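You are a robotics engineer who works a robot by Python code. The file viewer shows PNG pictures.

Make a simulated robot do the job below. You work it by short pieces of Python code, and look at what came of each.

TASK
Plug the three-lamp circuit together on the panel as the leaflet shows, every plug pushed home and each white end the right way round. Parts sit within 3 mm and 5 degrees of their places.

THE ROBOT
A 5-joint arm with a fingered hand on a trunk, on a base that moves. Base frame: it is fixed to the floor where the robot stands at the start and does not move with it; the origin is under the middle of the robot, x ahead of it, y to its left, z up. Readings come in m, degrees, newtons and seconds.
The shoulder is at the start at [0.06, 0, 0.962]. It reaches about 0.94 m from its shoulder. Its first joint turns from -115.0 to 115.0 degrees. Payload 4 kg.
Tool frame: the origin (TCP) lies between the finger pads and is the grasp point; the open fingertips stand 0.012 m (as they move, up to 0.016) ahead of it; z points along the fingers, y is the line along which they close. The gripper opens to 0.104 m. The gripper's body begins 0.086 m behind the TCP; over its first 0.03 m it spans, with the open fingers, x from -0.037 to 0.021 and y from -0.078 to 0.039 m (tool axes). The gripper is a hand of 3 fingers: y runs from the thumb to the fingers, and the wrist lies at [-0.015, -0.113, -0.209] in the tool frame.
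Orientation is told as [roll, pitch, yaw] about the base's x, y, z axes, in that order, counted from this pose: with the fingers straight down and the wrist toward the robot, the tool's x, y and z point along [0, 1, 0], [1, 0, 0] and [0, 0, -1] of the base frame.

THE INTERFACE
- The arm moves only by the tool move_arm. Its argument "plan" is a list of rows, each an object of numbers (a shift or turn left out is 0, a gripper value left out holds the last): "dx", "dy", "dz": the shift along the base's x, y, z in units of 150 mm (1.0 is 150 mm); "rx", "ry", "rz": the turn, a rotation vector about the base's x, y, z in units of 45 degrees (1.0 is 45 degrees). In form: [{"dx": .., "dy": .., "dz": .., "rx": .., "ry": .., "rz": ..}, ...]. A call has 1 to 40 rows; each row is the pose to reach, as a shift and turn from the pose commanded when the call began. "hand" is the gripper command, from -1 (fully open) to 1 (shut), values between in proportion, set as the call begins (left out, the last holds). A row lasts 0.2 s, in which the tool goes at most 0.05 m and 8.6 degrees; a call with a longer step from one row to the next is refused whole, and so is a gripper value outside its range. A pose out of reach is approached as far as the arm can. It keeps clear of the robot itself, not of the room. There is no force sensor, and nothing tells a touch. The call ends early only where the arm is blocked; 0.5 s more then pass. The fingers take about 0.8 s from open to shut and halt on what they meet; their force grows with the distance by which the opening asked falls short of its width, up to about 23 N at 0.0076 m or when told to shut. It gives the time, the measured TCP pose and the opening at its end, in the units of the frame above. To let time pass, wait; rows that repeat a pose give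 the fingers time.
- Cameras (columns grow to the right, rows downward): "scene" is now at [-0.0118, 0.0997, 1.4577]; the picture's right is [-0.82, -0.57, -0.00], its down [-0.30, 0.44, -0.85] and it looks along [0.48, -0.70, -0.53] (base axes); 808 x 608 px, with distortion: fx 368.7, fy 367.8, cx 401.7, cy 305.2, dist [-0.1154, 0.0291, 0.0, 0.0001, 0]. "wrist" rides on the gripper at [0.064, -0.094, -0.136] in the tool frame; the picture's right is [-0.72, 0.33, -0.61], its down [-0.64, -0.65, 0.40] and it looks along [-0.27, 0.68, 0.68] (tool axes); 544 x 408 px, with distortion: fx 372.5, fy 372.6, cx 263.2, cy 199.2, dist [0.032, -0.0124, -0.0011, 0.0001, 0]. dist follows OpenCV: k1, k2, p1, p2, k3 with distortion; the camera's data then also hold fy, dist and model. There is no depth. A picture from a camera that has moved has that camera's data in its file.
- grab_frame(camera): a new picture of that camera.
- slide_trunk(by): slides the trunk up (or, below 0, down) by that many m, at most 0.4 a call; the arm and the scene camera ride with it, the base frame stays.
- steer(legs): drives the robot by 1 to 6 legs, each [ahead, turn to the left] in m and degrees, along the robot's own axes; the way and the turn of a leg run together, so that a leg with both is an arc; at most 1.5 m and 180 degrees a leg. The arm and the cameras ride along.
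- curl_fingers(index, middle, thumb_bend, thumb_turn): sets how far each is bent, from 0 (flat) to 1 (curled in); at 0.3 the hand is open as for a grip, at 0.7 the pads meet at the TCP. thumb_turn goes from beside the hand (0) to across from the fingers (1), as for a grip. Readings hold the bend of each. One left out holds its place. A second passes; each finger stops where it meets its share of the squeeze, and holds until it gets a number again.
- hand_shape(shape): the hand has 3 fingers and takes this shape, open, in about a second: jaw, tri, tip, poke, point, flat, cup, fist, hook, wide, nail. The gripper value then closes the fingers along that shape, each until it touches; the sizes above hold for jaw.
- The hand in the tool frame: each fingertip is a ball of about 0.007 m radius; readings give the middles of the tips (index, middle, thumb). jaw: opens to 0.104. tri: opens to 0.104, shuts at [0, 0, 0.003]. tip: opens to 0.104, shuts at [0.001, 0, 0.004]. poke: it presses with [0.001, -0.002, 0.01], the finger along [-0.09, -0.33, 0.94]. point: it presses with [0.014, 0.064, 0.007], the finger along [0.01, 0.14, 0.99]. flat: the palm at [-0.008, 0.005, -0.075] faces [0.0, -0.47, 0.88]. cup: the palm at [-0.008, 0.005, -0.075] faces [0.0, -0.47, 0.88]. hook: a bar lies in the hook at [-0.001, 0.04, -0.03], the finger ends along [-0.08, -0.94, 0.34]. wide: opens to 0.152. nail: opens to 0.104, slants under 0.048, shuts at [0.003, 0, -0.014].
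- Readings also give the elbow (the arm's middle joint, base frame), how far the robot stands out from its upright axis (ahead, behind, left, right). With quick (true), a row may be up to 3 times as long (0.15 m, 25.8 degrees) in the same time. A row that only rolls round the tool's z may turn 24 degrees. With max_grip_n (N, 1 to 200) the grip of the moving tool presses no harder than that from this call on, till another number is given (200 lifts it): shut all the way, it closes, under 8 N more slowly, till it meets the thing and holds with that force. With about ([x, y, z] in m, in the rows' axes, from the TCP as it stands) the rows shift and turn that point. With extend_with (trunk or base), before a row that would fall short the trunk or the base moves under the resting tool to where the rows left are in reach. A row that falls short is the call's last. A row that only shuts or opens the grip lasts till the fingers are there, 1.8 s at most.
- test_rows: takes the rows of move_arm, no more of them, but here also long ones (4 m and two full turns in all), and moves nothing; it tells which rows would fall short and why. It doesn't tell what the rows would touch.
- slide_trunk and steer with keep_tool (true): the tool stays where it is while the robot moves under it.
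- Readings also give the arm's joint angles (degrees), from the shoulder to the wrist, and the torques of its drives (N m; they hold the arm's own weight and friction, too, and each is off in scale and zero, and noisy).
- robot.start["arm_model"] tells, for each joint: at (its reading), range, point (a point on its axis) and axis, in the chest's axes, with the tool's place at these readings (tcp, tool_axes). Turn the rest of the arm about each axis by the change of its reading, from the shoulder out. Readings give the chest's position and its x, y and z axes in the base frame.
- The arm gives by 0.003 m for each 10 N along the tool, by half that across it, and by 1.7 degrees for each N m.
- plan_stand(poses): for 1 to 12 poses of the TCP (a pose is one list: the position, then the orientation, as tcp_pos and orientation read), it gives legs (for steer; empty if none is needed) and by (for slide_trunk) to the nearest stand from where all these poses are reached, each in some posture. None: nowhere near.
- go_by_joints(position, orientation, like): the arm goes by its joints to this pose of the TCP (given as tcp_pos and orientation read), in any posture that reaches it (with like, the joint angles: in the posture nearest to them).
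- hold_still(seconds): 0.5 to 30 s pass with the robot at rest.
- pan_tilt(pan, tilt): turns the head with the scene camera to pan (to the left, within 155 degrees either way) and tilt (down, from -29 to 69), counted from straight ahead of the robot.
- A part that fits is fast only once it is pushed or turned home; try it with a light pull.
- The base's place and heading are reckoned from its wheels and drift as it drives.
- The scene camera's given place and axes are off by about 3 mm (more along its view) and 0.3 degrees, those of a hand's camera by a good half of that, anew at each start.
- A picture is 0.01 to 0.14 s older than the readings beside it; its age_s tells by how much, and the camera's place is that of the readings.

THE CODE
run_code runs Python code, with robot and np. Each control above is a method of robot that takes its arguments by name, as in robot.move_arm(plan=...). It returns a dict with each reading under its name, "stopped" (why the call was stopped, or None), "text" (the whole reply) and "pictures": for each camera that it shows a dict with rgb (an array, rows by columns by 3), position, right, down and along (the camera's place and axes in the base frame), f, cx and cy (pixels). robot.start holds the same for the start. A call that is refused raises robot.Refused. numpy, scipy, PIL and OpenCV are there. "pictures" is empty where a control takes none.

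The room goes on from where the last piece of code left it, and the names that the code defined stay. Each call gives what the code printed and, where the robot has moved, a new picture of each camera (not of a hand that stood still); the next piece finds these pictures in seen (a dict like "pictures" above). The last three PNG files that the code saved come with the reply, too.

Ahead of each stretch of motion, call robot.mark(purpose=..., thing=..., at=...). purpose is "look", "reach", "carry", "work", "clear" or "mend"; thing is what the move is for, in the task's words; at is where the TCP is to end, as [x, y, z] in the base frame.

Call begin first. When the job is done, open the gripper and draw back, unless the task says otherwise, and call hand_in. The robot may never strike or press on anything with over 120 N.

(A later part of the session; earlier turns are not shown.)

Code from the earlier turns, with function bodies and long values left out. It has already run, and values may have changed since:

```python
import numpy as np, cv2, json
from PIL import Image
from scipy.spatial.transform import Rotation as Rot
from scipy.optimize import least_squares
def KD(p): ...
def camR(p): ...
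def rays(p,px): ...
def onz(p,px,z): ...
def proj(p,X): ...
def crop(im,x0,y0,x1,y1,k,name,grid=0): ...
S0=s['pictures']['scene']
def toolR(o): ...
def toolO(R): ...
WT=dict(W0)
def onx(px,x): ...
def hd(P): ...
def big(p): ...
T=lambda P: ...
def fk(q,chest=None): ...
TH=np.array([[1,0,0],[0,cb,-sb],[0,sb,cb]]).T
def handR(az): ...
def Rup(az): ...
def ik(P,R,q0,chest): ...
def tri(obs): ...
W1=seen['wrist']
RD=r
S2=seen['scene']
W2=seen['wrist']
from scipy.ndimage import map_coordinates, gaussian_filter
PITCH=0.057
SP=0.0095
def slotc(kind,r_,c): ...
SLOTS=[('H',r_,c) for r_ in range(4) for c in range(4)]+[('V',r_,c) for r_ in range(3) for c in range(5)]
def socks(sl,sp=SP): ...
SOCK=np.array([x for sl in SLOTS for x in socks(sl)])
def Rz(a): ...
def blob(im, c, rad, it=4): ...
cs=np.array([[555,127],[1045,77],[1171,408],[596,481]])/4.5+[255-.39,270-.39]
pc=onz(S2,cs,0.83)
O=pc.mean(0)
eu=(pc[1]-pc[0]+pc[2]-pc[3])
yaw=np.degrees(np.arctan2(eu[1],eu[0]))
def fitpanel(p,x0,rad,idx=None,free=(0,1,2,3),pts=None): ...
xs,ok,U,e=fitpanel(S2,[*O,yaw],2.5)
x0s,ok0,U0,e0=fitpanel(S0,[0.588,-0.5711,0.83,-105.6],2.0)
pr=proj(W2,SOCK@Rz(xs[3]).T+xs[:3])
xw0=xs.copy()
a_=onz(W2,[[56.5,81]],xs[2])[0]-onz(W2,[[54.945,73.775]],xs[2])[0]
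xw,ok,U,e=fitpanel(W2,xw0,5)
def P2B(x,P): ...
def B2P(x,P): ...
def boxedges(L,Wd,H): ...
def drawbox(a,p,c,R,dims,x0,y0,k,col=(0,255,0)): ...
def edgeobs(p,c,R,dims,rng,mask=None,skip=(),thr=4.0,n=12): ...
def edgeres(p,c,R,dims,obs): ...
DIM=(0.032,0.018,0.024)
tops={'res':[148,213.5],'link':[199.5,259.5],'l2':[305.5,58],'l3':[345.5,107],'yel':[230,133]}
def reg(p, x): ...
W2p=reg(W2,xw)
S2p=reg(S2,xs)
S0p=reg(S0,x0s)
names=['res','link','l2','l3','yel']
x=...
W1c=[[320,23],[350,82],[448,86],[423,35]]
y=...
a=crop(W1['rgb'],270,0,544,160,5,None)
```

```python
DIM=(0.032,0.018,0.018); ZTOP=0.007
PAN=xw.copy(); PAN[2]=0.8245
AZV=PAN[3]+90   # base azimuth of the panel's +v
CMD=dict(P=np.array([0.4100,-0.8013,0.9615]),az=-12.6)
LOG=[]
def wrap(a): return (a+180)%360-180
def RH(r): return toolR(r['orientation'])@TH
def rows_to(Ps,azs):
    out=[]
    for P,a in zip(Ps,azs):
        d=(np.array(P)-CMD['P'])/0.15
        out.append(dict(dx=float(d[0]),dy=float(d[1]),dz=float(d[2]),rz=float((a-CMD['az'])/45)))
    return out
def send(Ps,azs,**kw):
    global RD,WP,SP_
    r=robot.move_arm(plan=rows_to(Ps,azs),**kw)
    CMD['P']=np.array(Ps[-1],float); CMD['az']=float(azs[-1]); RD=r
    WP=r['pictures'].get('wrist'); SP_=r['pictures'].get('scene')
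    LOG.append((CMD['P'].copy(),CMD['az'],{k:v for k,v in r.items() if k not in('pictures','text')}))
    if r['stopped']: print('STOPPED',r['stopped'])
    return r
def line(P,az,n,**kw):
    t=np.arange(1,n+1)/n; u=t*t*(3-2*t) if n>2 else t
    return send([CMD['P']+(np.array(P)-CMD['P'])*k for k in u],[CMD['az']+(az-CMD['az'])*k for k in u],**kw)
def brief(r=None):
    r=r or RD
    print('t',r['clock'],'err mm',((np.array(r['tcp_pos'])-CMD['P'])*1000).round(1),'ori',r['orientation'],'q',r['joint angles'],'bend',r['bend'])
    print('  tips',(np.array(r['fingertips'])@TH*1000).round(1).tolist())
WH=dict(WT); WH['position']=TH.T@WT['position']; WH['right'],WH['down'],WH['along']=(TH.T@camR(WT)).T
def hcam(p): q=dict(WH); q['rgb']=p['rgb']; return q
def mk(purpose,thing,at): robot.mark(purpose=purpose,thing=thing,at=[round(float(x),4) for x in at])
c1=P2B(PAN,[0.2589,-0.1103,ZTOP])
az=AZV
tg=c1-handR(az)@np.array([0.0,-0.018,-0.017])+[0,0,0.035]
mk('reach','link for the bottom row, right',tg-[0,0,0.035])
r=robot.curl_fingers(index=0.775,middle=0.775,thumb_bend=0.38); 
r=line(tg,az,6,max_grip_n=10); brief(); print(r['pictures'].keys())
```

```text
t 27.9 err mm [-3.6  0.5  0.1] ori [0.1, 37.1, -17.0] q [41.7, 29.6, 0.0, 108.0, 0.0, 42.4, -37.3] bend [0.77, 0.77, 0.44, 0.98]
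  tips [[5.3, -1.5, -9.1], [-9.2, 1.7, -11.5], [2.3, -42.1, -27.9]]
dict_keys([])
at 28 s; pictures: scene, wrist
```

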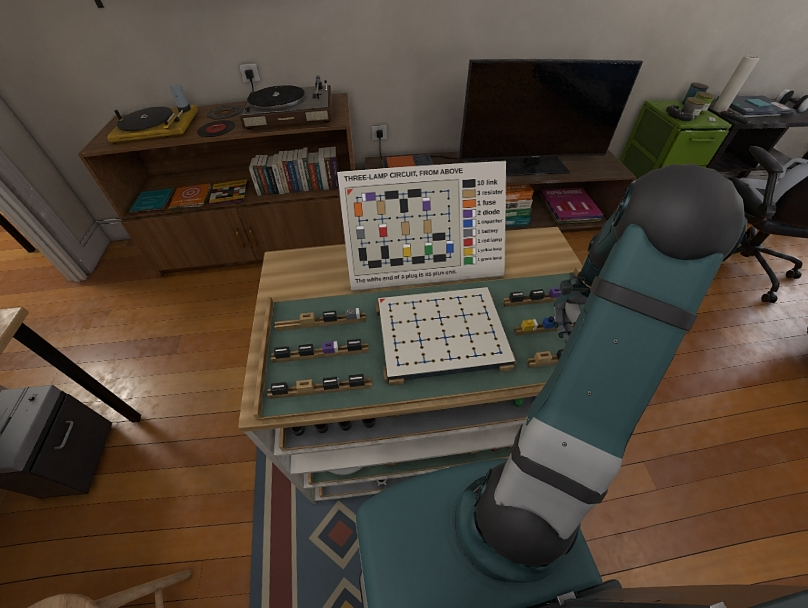

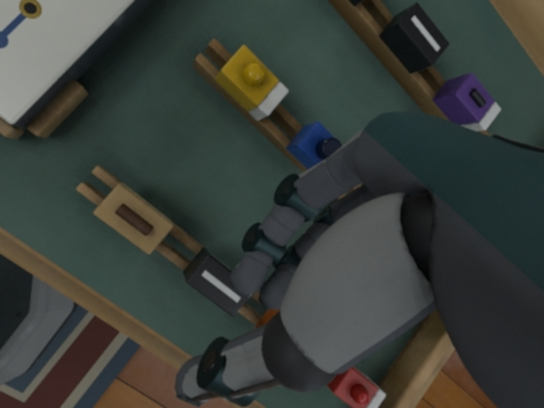

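```python
def snap(cam='wrist'):
    global RD
    r=robot.grab_frame(camera=cam); 
    return r['pictures'][cam],r
W3,r3=snap(); print(r3.keys()); 
print(r3.get('tcp_pos'),r3.get('fingertips'),RD['tcp_pos'],RD['fingertips'])
def fitbox(p,c,R,free,dims=DIM,mask=None,rngs=(5,3,2,2),skip=(),thr=2.5,prior=None):
    # free: indices into (x,y,z,rx,ry,rz), turns about the box's own axes, degrees
    c=np.array(c,float); x=np.zeros(6); free=list(free); sc=np.array([.001,.001,.001,1,1,1])
    pose=lambda x:(c+x[:3],R@Rot.from_rotvec(np.radians(x[3:])).as_matrix())
    for rng in rngs:
        ob=edgeobs(p,*pose(x),dims,rng,mask,skip,thr)
        def f(y):
            z=x.copy(); z[free]=y*sc[free]; e=edgeres(p,*pose(z),dims,ob)
            return np.r_[e,(z/sc*(prior if prior is not None else 0.01))[free]]
        o=least_squares(f,x[free]/sc[free],loss='cauchy',f_scale=max(.35,rng/4)); x[free]=o.x*sc[free]
    e=edgeres(p,*pose(x),dims,ob)
    return (*pose(x),dict(n=len(ob),med=round(float(np.median(abs(e))),2),ob=ob,e=e,x=x))
def show(p,boxes=(),tips=None,win=(130,190,350,408),k=5,name='a.png',ob=None,pts=None):
    x0,y0,x1,y1=win; a=crop(p['rgb'],x0,y0,x1,y1,k,None)
    a=(255*(a/255.)**0.7).astype(np.uint8)
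    for c,R in boxes: drawbox(a,p,c,R,DIM,x0,y0,k)
    if tips is not None:
        for t_,rad in zip(tips,(.007,.007,.008)):
            q=(proj(p,t_)[0]-[x0,y0]+.5)*k; cv2.circle(a,tuple((q*16).astype(int)),int(16*k*p['f']*rad/((t_-p['position'])@p['along'])),(255,255,0),1,cv2.LINE_AA,4)
    for o in ob or ():
        cv2.circle(a,tuple(((o[2]-[x0,y0]+.5)*k).astype(int)),2,(255,0,0),-1)
    if pts is not None:
        for q in proj(p,pts): cv2.drawMarker(a,tuple(((q-[x0,y0]+.5)*k).astype(int)),(255,0,255),cv2.MARKER_CROSS,9,1)
    if name: Image.fromarray(a).save(name)
    return a
def toH(r,P): return (np.array(P)-r['tcp_pos'])@RH(r)
Hc=hcam(W3); cH=toH(RD,c1); RHp=RH(RD).T@Rz(PAN[3]); print(cH)
cR=toH(RD,P2B(PAN,[0.2052,-0.1102,ZTOP]))
b1=fitbox(Hc,cR,RHp,(0,1,2,5)); print('res',cR,b1[0],b1[2]['x'],b1[2]['n'],b1[2]['med'])
b2=fitbox(Hc,cH+b1[2]['x'][:3],RHp,(0,1,5)); print('link',b2[0],b2[2]['x'],b2[2]['n'],b2[2]['med'])
show(Hc,[b1[:2],b2[:2]],np.array(RD['fingertips'])@TH,win=(80,160,340,408),ob=b1[2]['ob']+b2[2]['ob']);
```

```text
dict_keys(['stopped', 'text', 'taken', 'pictures'])
None None [0.3985, -0.8119, 0.8496] [[0.0053, -0.0067, -0.0064], [-0.0092, -0.0056, -0.0102], [0.0023, -0.0504, 0.0031]]
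[ 0.0006 -0.0144  0.0181]
res [ 0.0543 -0.0144  0.0182] [ 0.0545 -0.0143  0.0194] [0.0002 0.0001 0.0012 0.     0.     0.0946] 36 0.07
link [ 0.0003 -0.014   0.0193] [-0.0005  0.0002  0.      0.      0.     -0.2281] 71 0.36
at 28 s; pictures: a.png
```

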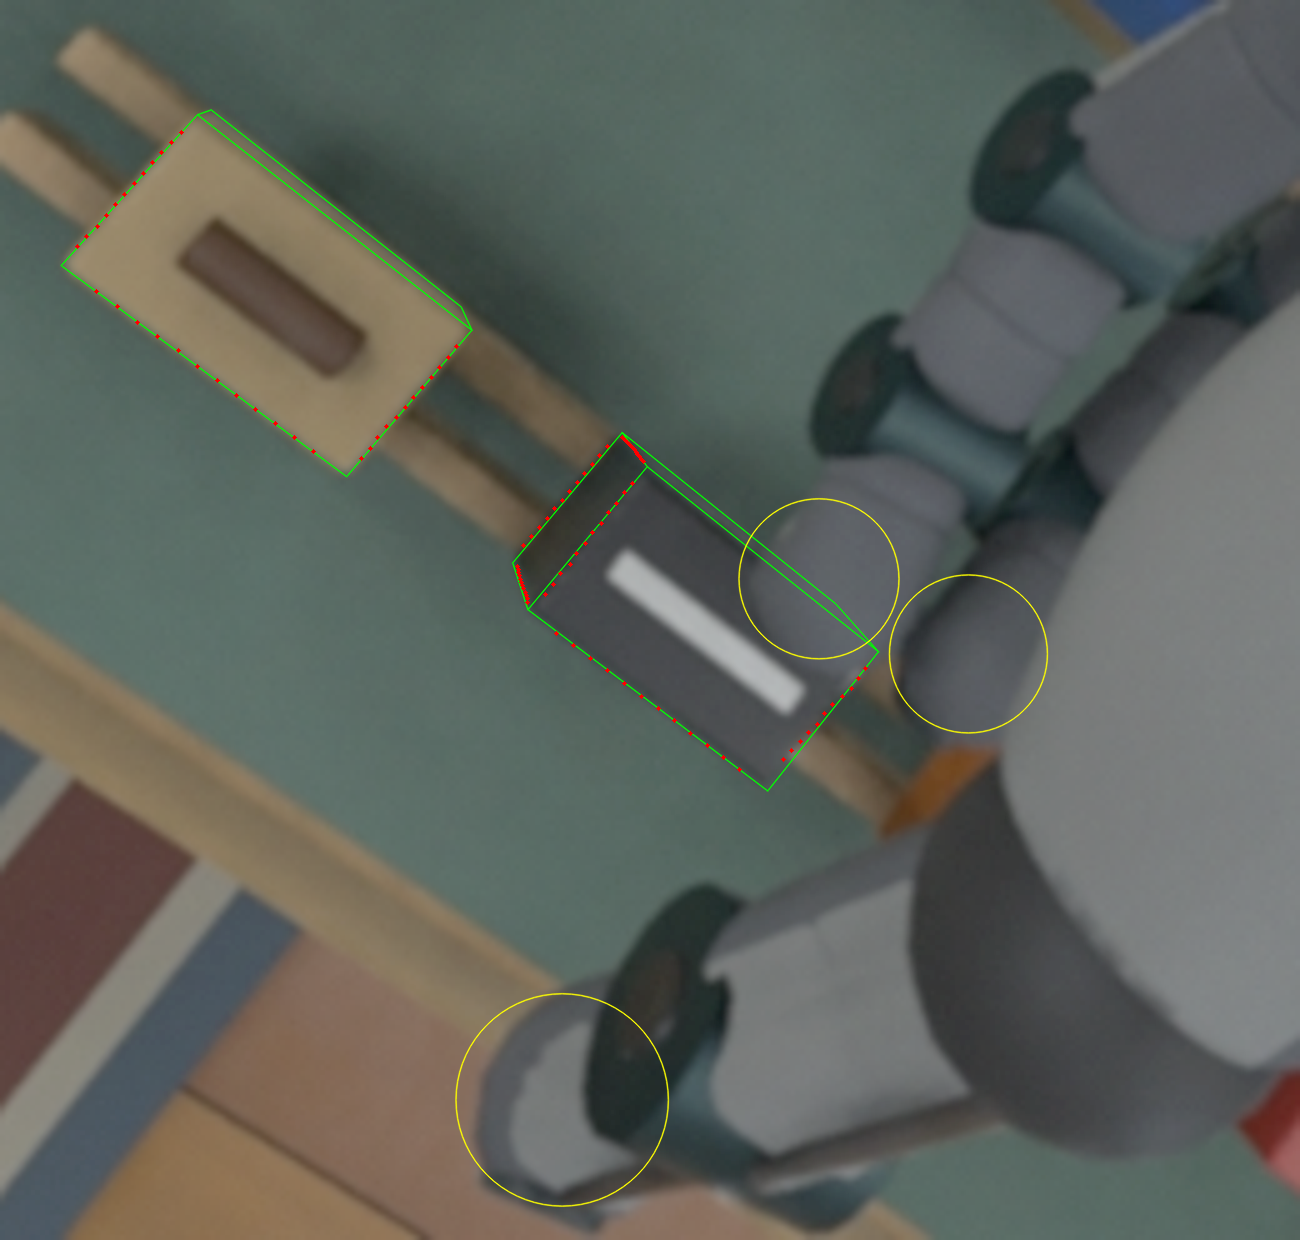

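```python
def azH(r): h=RH(r)[:,1]; return np.degrees(np.arctan2(h[1],h[0]))
def descend(dW,daz,n,lead=0.5,**kw):
    # shift dW (base axes): the sideways part is done in the first part of the way
    t=np.arange(1,n+1)/n; sm=lambda t:t*t*(3-2*t); ul=sm(np.clip(t/lead,0,1)); uz=sm(t)
    return send([CMD['P']+np.r_[dW[:2]*a,dW[2]*b] for a,b in zip(ul,uz)],[CMD['az']+daz*a for a in ul],**kw)
r=robot.curl_fingers(index=0.79,middle=0.78)
dH=np.array([0.0003-0.0035,-0.014+0.0187,0.0188+0.0185])
r=descend(RH(RD)@dH,0,6); brief()
W4,_=snap(); Hc=hcam(W4)
b1=fitbox(Hc,b1[0]-dH,RHp,(0,1,2,5)); print('res',b1[0],b1[2]['x'],b1[2]['n'],b1[2]['med'])
b2=fitbox(Hc,[0.0035,-0.0187,-0.0185],RHp,(0,1,5),rngs=(3,2,2)); print('link',b2[0],b2[2]['x'],b2[2]['n'],b2[2]['med'])
show(Hc,[b1[:2],b2[:2]],np.array(RD['fingertips'])@TH,win=(60,160,340,408),ob=b1[2]['ob']+b2[2]['ob']);
```

```text
t 30.5 err mm [-2.6  1.4  2.8] ori [-0.2, 36.9, -17.1] q [41.6, 34.3, 0.0, 107.4, 0.0, 38.1, -37.3] bend [0.79, 0.78, 0.44, 0.98]
  tips [[5.3, -1.3, -16.2], [-10.1, 1.1, -14.7], [2.3, -42.1, -27.9]]
res [ 0.0571 -0.0187 -0.0154] [-0.0006  0.0003  0.0025  0.      0.     -0.0989] 81 0.21
link [ 0.0038 -0.0183 -0.0185] [ 0.0003  0.0004  0.      0.      0.     -1.3433] 89 0.57
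at 30 s; pictures: scene, wrist, a.png
```

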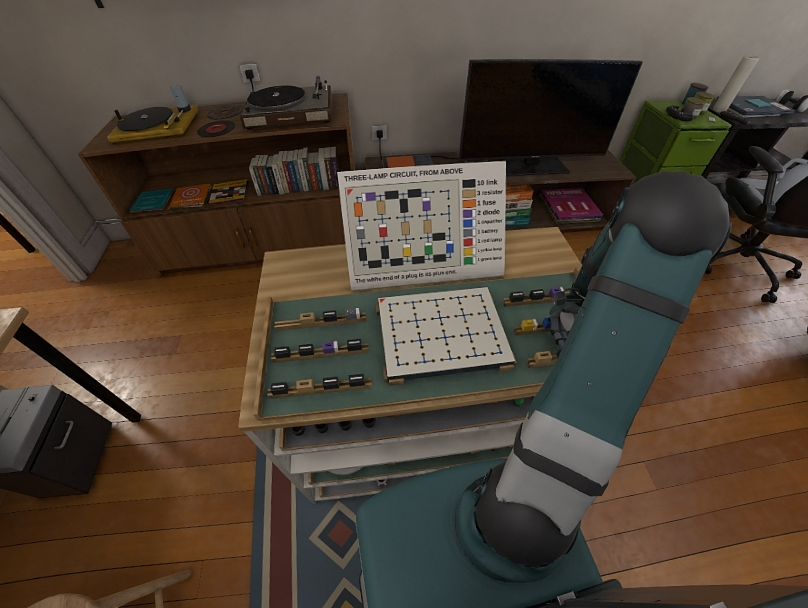

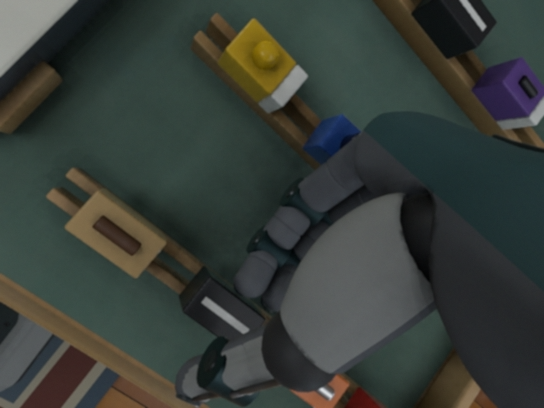

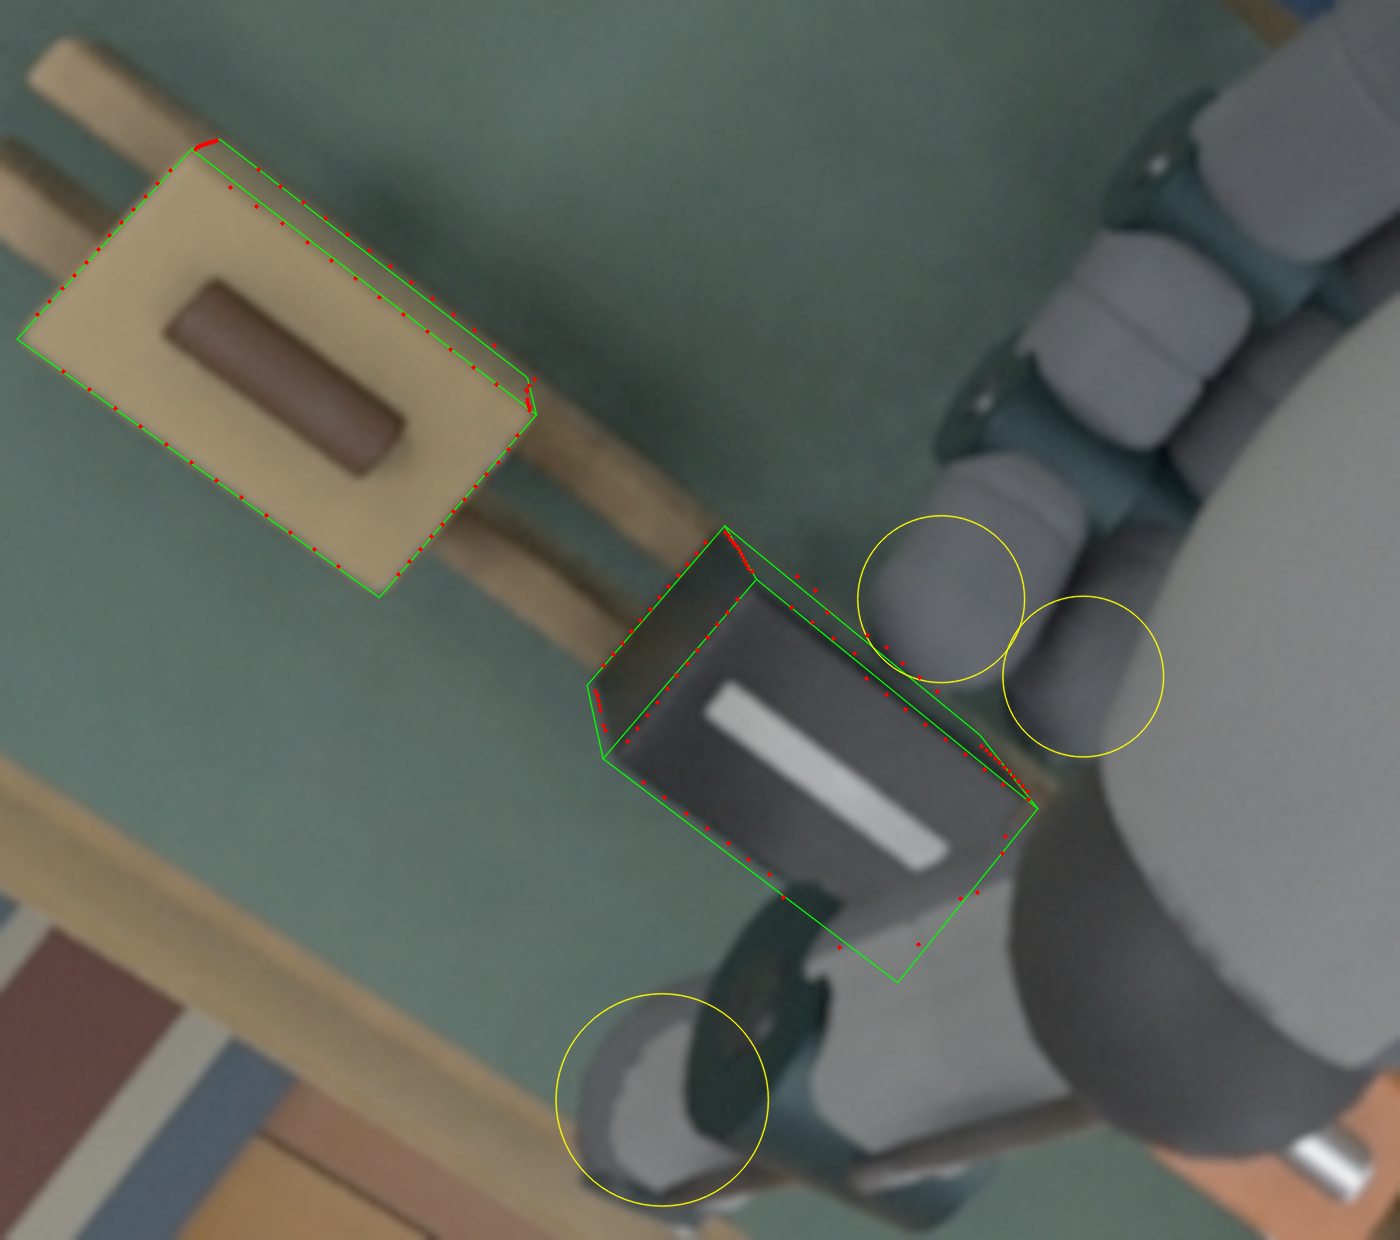

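```python
def handmask(thumb='open',pad=3):
    m=np.zeros((408,544),np.uint8)
    body=[(544,150),(490,135),(450,118),(405,110),(370,118),(360,132),(300,178),(292,174),(280,182),(274,200),(262,222),(252,226),(243,246),(246,254),(234,268),(234,284),(244,296),(258,298),(262,306),(274,314),(263,332),(262,360),(276,382),(300,391),(325,383),(340,368),(432,306),(450,340),(500,408),(544,408)]
    cv2.fillPoly(m,[np.array(body)],1)
    if thumb=='open': th=[(266,328),(228,341),(218,336),(205,345),(200,355),(182,362),(175,380),(178,400),(200,408),(260,408),(280,385)]
    else: th=[(276,312),(236,322),(226,317),(213,326),(208,322),(192,330),(186,350),(192,366),(235,386),(260,390),(285,380)]
    cv2.fillPoly(m,[np.array(th)],1)
    return cv2.dilate(m,np.ones((2*pad+1,2*pad+1),np.uint8))>0
MO=handmask('open'); MC=handmask('shut')
RV=[0.0700,-0.0202,-0.1102]
KIND={'L':[[None,'res','link','bat'],['link','link','diode','link'],['link','res','link','link']],'R':[['link','link','diode',None],['yel','cap',None,'green'],['res','link','fuse','red']]}
RACK={}
for sd in 'LR':
    for i in range(3):
        for j in range(4):
            if KIND[sd][i][j]: RACK[(sd,i,j)]=np.array([(0.2051+0.0537*j) if sd=='R' else -(0.2051+0.0537*(3-j)),RV[i],ZTOP])
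# refine each plug's place in the scene pictures
for key in RACK:
    o=[]
    for p in (S2p,S0p,W2p):
        if p is S2p and key[0]=='R' and (key[2]>=3 or key[1:]in((2,1),(2,2),(0,2))): o.append(None); continue
        if p is W2p and key not in [('R',0,0),('R',0,1),('R',1,0),('R',1,1),('R',2,0),('R',2,1),('R',2,2)]: o.append(None); continue
        b=fitbox(p,RACK[key],np.eye(3),(0,1),rngs=(2,1.5,1.5),mask=MO if p is W2p else None); o.append((b[2]['x'][:2]*1000).round(1).tolist())
    print(key,KIND[key[0]][key[1]][key[2]],o)
def fitrack(p,r,x0=None,keys=None,mask=None,rngs=(5,3,2,2)):
    # pose of the panel frame in the hand frame H, from the plugs in the racks; tilt from the readings
    Hc=hcam(p); R0_=RH(r).T@Rz(PAN[3]); t0=toH(r,PAN[:3])
    piv=R0_.T@(-t0); x=np.zeros(4) if x0 is None else np.array(x0,float)
    def pose(x): R=R0_@Rz(x[3]); return t0+R0_@piv-R@piv+x[:3]*1e-3,R
    keys=[k for k in (keys or RACK) if k in RACK]
    t,R=pose(x); keys=[k for k in keys if (R@RACK[k]+t-Hc['position'])@Hc['along']>.1 and np.all(abs(proj(Hc,R@RACK[k]+t)[0]-[272,204])<[285,215])]
    for rng in rngs:
        t,R=pose(x); ob={k:edgeobs(Hc,R@RACK[k]+t,R,DIM,rng,mask,thr=2.5) for k in keys}; ob={k:v for k,v in ob.items() if v}
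        def f(x):
            t,R=pose(x); return np.concatenate([edgeres(Hc,R@RACK[k]+t,R,DIM,v) for k,v in ob.items()]+[x*0.05])
        o=least_squares(f,x,loss='cauchy',f_scale=max(.4,rng/4)); x=o.x
    return (*pose(x),dict(x=x,n=len(o.fun),med=np.median(abs(o.fun)),keys=list(ob),ob=sum(ob.values(),[])))
for p,(_,_,r) in ((W3,LOG[0]),(W4,LOG[1])):
    t,R,i=fitrack(p,r,mask=MO); print(i['x'],i['n'],i['med'],i['keys'],(R@RACK[('R',2,1)]+t)*1000, fk(r['joint angles'],r)[0],r['tcp_pos'])
show(hcam(W4),[(R@RACK[k]+t,R) for k in i['keys']],win=(0,0,544,408),k=2.5,ob=i['ob']);
```

```text
('L', 0, 1) res [[0.2, 0.3], [-1.0, -0.8], None]
('L', 0, 2) link [[1.4, -0.4], [0.1, -1.9], None]
('L', 0, 3) bat [[-0.5, 0.0], [-0.3, -0.9], None]
('L', 1, 0) link [[0.5, 0.1], [-1.4, -1.0], None]
('L', 1, 1) link [[1.2, -0.1], [-1.1, -0.9], None]
('L', 1, 2) diode [[-0.0, 0.1], [-1.0, -0.6], None]
('L', 1, 3) link [[0.5, 0.0], [-1.6, -0.8], None]
('L', 2, 0) link [[0.8, 0.3], [-1.2, 0.3], None]
('L', 2, 1) res [[-0.4, 0.2], [-1.1, 0.1], None]
('L', 2, 2) link [[1.1, -0.0], [-1.1, -0.0], None]
('L', 2, 3) link [[1.0, 0.2], [-1.4, -0.6], None]
('R', 0, 0) link [[-0.2, 0.7], [0.1, 1.5], [-0.3, 0.3]]
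('R', 0, 1) link [[1.3, 0.6], [0.0, 2.4], [-0.1, 0.3]]
('R', 0, 2) diode [None, [-0.0, -0.3], None]
('R', 1, 0) yel [[0.0, 0.2], [-0.0, 0.8], [0.2, 0.2]]
('R', 1, 1) cap [[0.2, 0.5], [-0.1, 1.7], [0.3, -0.0]]
('R', 1, 3) green [None, [-0.0, 2.8], None]
('R', 2, 0) res [[-0.1, 0.3], [-0.6, -0.2], [0.0, 0.1]]
('R', 2, 1) link [None, [0.0, 1.9], [0.2, 0.2]]
('R', 2, 2) fuse [None, [-0.2, 0.3], [0.7, 0.3]]
('R', 2, 3) red [None, [0.3, 1.4], None]
[ 0.029   0.1622  1.4475 -0.0082] 473 0.37843464211071814 [('R', 0, 1), ('R', 0, 2), ('R', 1, 0), ('R', 1, 1), ('R', 2, 0), ('R', 2, 1), ('R', 2, 2), ('R', 2, 3)] [  0.6907 -14.1053  19.5728] [ 0.4003 -0.8117  0.8459] [0.3985, -0.8119, 0.8496]
[0.809  1.1055 0.4546 0.0389] 461 0.4477483728069642 [('R', 0, 1), ('R', 0, 2), ('R', 1, 0), ('R', 1, 1), ('R', 2, 0), ('R', 2, 1), ('R', 2, 2)] [  3.3921 -18.4612 -16.0875] [ 0.4038 -0.8159  0.8109] [0.403, -0.8153, 0.815]
at 30 s; pictures: a.png
```

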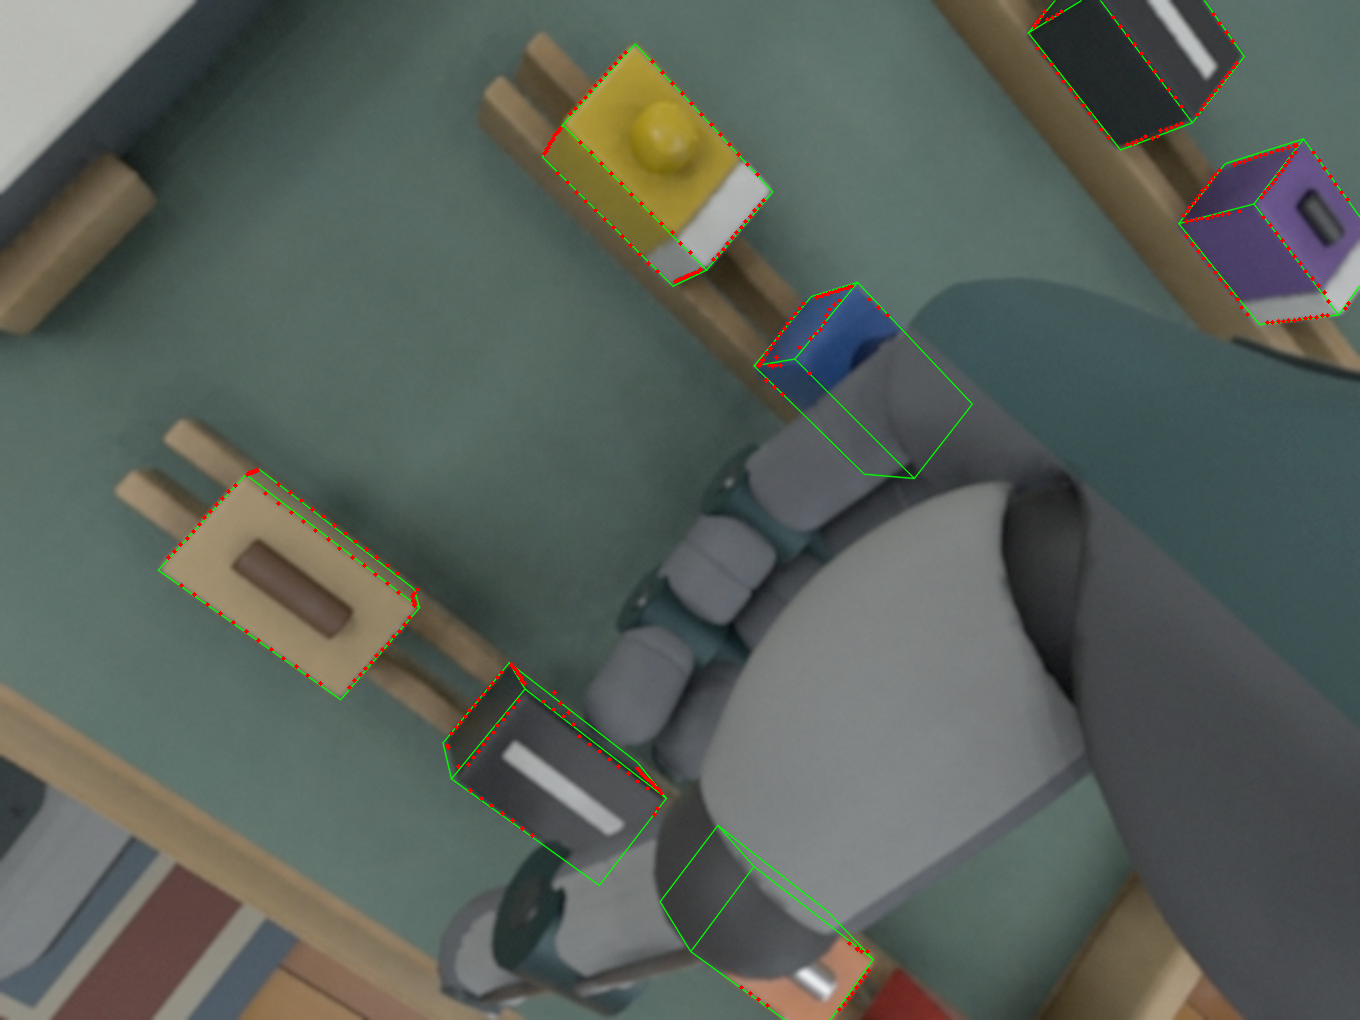

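```python
r=descend(RH(RD)@np.array([0,-0.0012,0.004]),0,2,lead=1); brief()
W5,_=snap(); t,R,i=fitrack(W5,RD,mask=MO); cH=R@RACK[('R',2,1)]+t; print(i['x'],cH*1000)
a=show(hcam(W5),[(cH,R)],np.array(RD['fingertips'])@TH,win=(160,230,320,408),name=None)
r=robot.curl_fingers(thumb_bend=0.6); RD=r; brief(); print(r['grip_width'])
W6,_=snap(); 
b=show(hcam(W6),[(cH,R)],np.array(RD['fingertips'])@TH,win=(160,230,320,408),name=None)
Image.fromarray(np.hstack([a,b])).save('a.png')
```

```text
t 31.3 err mm [-5.5  0.3  3.3] ori [-0.4, 36.6, -17.1] q [41.8, 34.5, 0.0, 107.9, 0.0, 37.1, -37.6] bend [0.79, 0.78, 0.44, 0.98]
  tips [[5.3, -1.3, -16.2], [-8.3, 2.0, -13.6], [2.3, -42.1, -27.9]]
[-0.309  -0.7177 -0.2648  0.0741] [  4.1669 -16.5758 -20.4018]
t 32.4 err mm [-4.7  2.   3.2] ori [-0.2, 36.7, -16.9] q [41.8, 34.6, 0.0, 107.6, 0.0, 37.5, -37.6] bend [0.79, 0.78, 0.55, 0.99]
  tips [[5.6, 0.1, -14.4], [-8.4, 0.8, -12.7], [1.5, -31.6, -19.3]]
0.0171
at 32 s; pictures: scene, wrist, a.png
```

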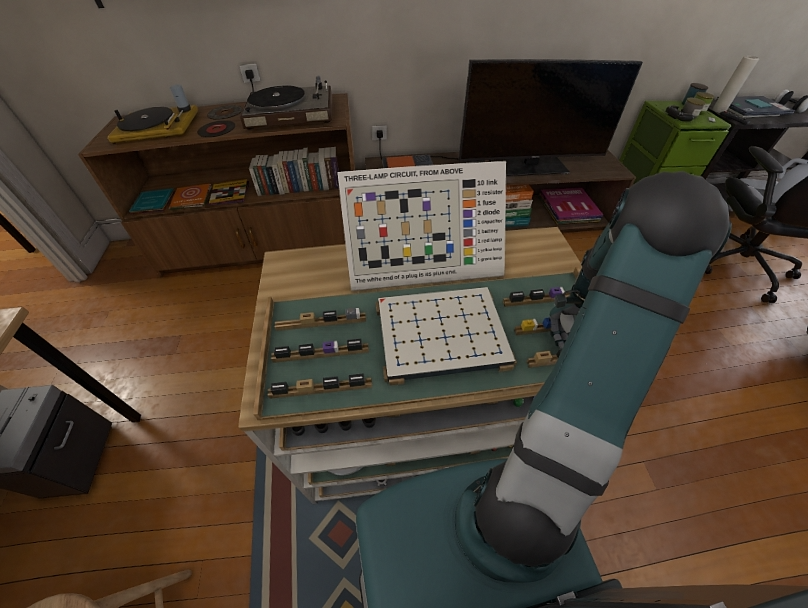

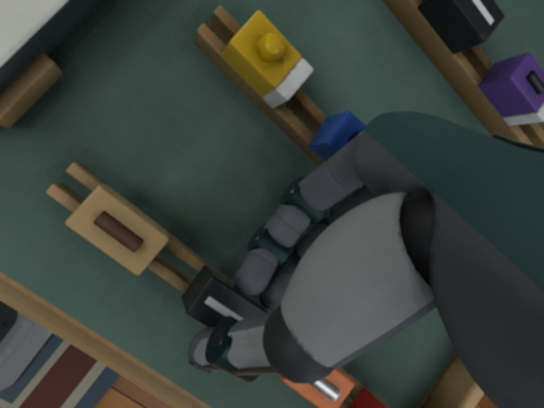

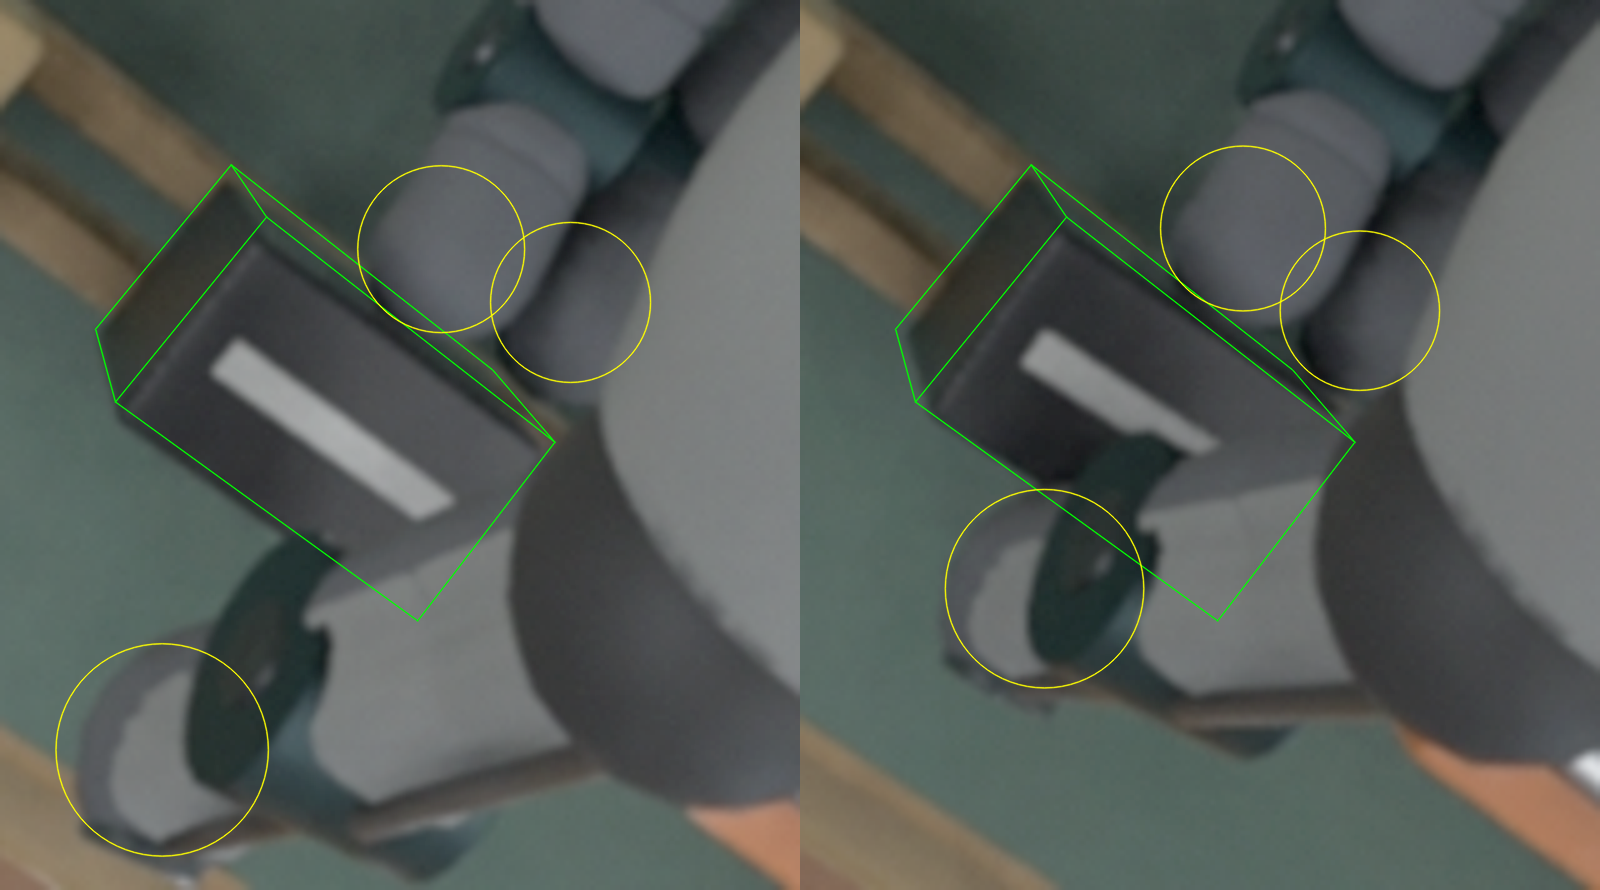

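```python
mk('carry','link to the bottom row, right',P2B(PAN,slotc('H',3,3)))
r=line(CMD['P']+[0,0,0.007],CMD['az'],2); brief()
W7,_=snap(); t,R,i=fitrack(W7,RD,mask=MC,keys=[k for k in RACK if k!=('R',2,1)]); print(i['x'],(R@RACK[('R',2,1)]+t)*1000)
b=fitbox(hcam(W7),cH,R,(0,1,3,4,5),mask=MC,rngs=(3,2,2)); print(b[0]*1000,b[2]['x'],b[2]['n'],b[2]['med'])
a=show(hcam(W6),[(cH,R)],win=(160,230,320,408),name=None)
c=show(hcam(W7),[b[:2]],win=(160,230,320,408),name=None,ob=b[2]['ob'])
Image.fromarray(np.hstack([a,c])).save('a.png')
```

```text
t 33.3 err mm [-3.3  1.7  0.4] ori [0.0, 37.0, -17.0] q [41.8, 34.2, 0.0, 107.3, 0.0, 38.5, -37.5] bend [0.78, 0.77, 0.55, 0.98]
  tips [[4.6, -0.3, -11.7], [-10.3, 1.6, -12.7], [2.9, -29.8, -17.4]]
[ 1.4965 -0.3844  0.3658 -0.0537] [  4.1011 -18.0798 -15.5349]
[  4.2124 -14.2789 -20.4018] [ 0.      0.0023  0.     -9.2457  0.9904  2.6971] 39 0.11
at 33 s; pictures: scene, wrist, a.png
```

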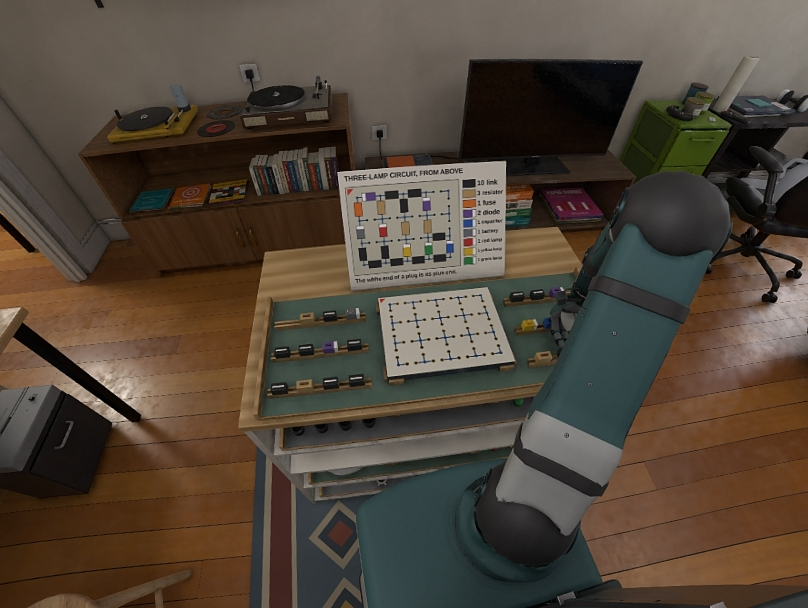

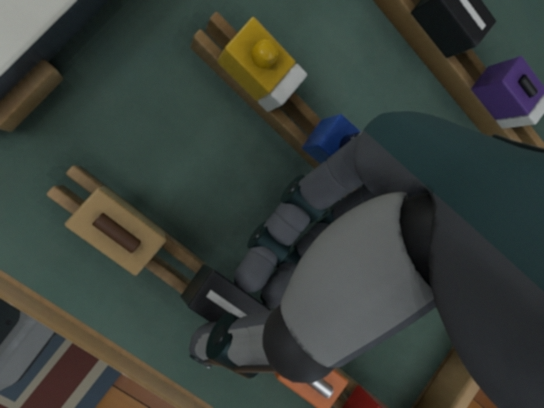

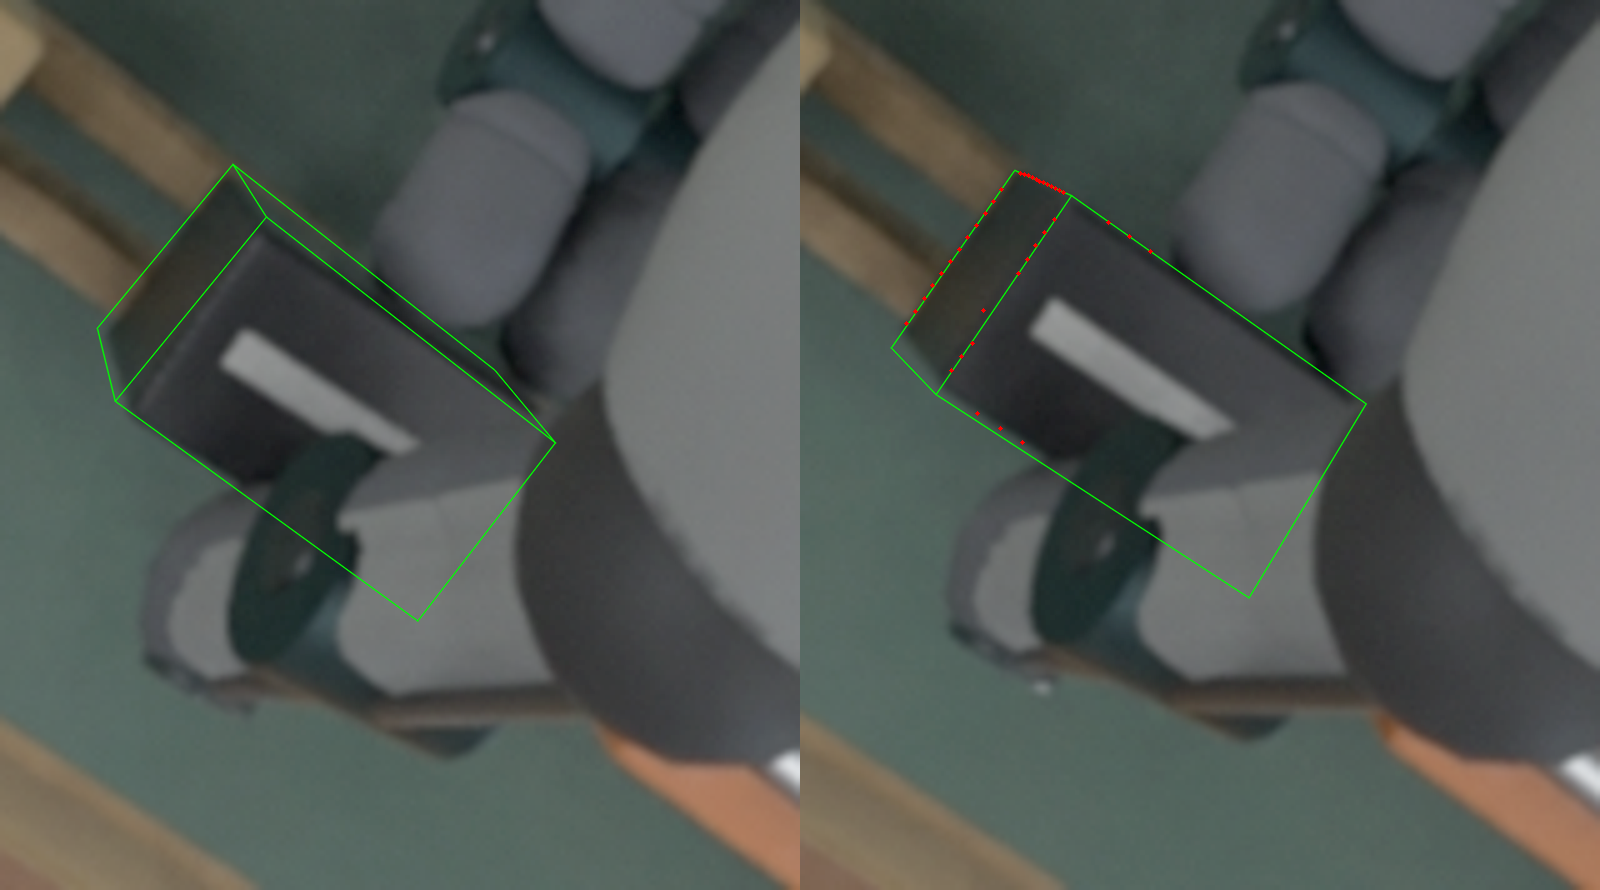

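```python
r=robot.curl_fingers(index=0.805,middle=0.79); RD=r; brief(); print(r['grip_width'])
W8,_=snap()
b=fitbox(hcam(W8),cH,R,(0,1,3,4,5),mask=MC,rngs=(4,3,2,2)); print(b[0]*1000,b[2]['x'],b[2]['n'],b[2]['med'])
a=show(hcam(W8),[],win=(160,230,320,408),name=None)
c=show(hcam(W8),[b[:2]],win=(160,230,320,408),name=None,ob=b[2]['ob'])
Image.fromarray(np.hstack([a,c])).save('a.png')
```

```text
t 34.4 err mm [-3.1  0.1  1.4] ori [0.1, 37.2, -17.0] q [41.8, 34.2, 0.0, 107.2, 0.0, 38.6, -37.4] bend [0.77, 0.81, 0.55, 0.98]
  tips [[4.2, 0.2, -11.7], [-9.4, 1.7, -20.4], [2.9, -29.8, -17.4]]
0.0161
[  4.3719 -14.6434 -20.4018] [ 0.0002  0.0019  0.     -3.3587  1.326   4.0182] 45 0.17
at 34 s; pictures: scene, wrist, a.png
```

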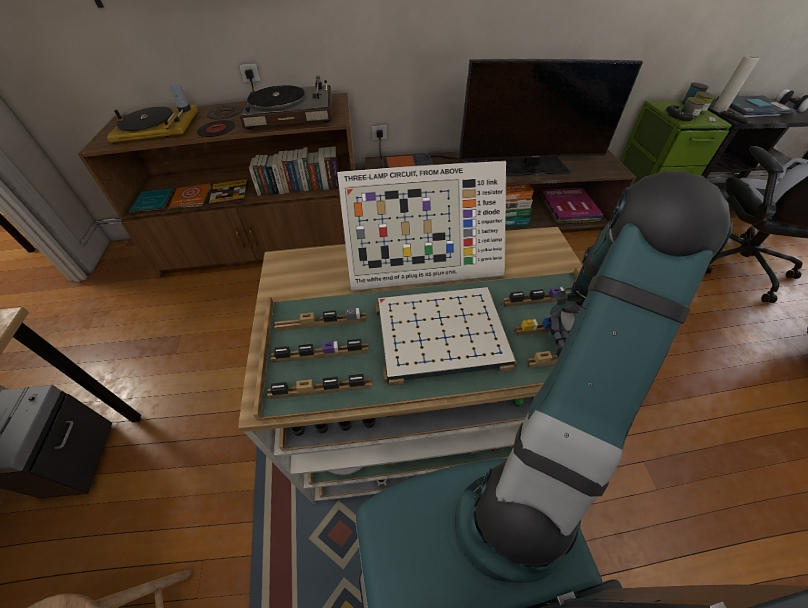

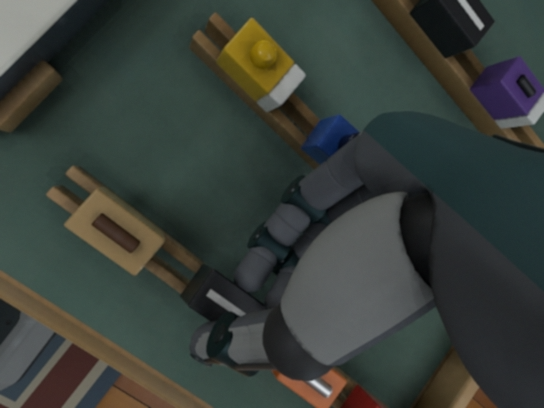

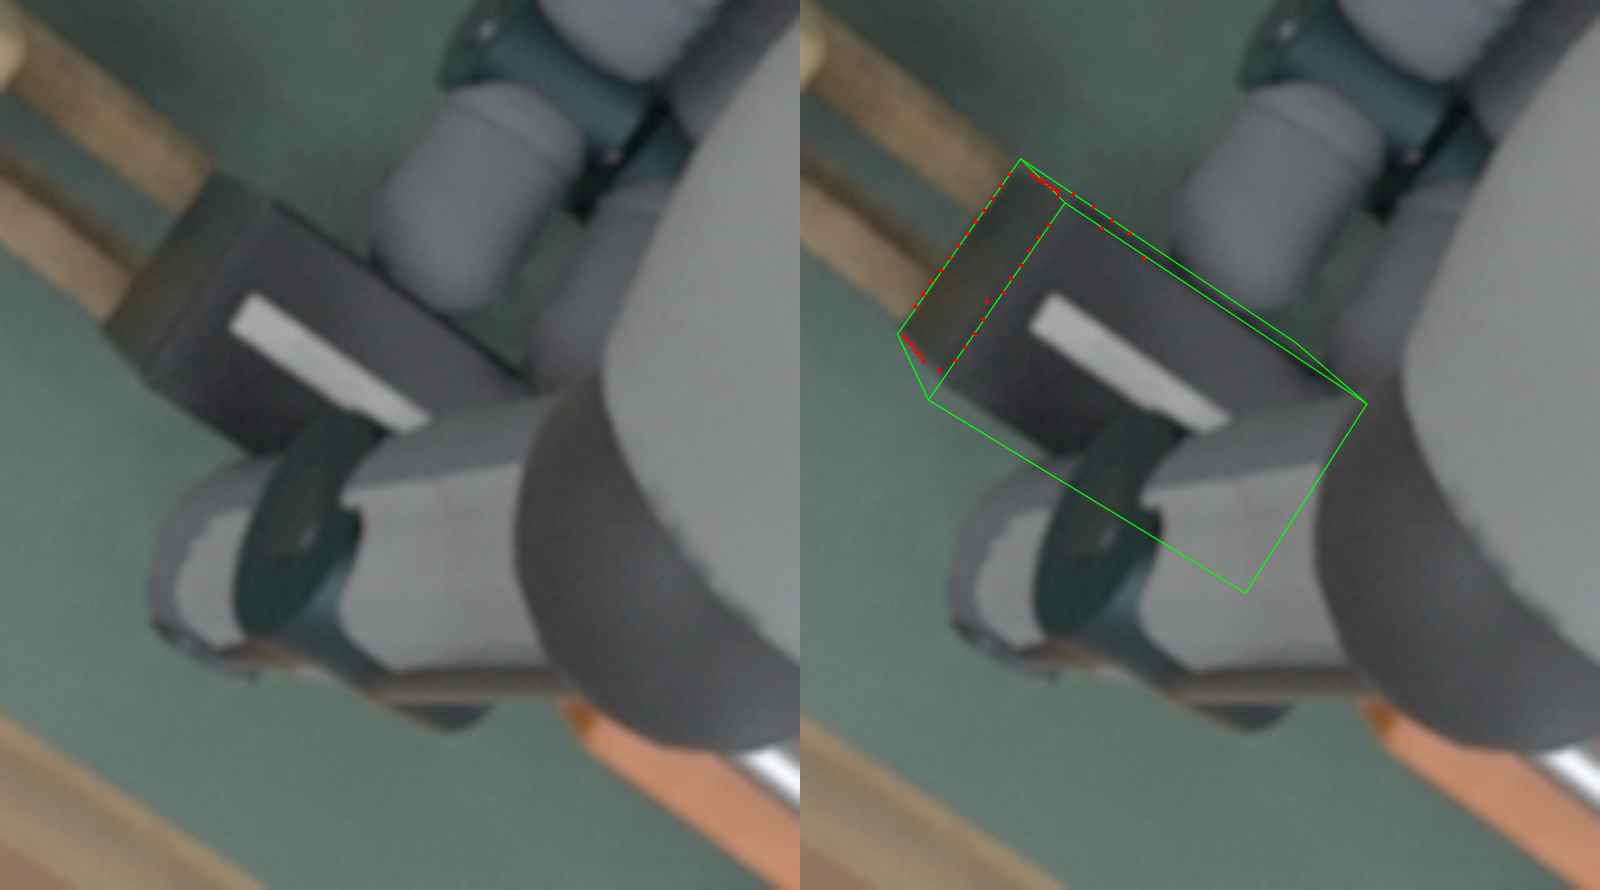

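```python
r=line(CMD['P']+[0,0,0.002],CMD['az'],2,max_grip_n=5); brief(); print(r['grip_width'])
W9,_=snap()
a=show(hcam(W8),[],win=(160,230,320,408),name=None)
c=show(hcam(W9),[],win=(160,230,320,408),name=None)
Image.fromarray(np.hstack([a,c])).save('a.png')
```

```text
t 35.2 err mm [-4.2  1.2  0.5] ori [0.1, 37.0, -17.0] q [41.8, 33.9, 0.0, 107.4, 0.0, 38.8, -37.4] bend [0.77, 0.79, 0.55, 0.98]
  tips [[5.3, 0.1, -10.2], [-10.2, 0.9, -16.3], [2.8, -30.0, -17.7]]
0.0162
at 35 s; pictures: scene, wrist, a.png
```

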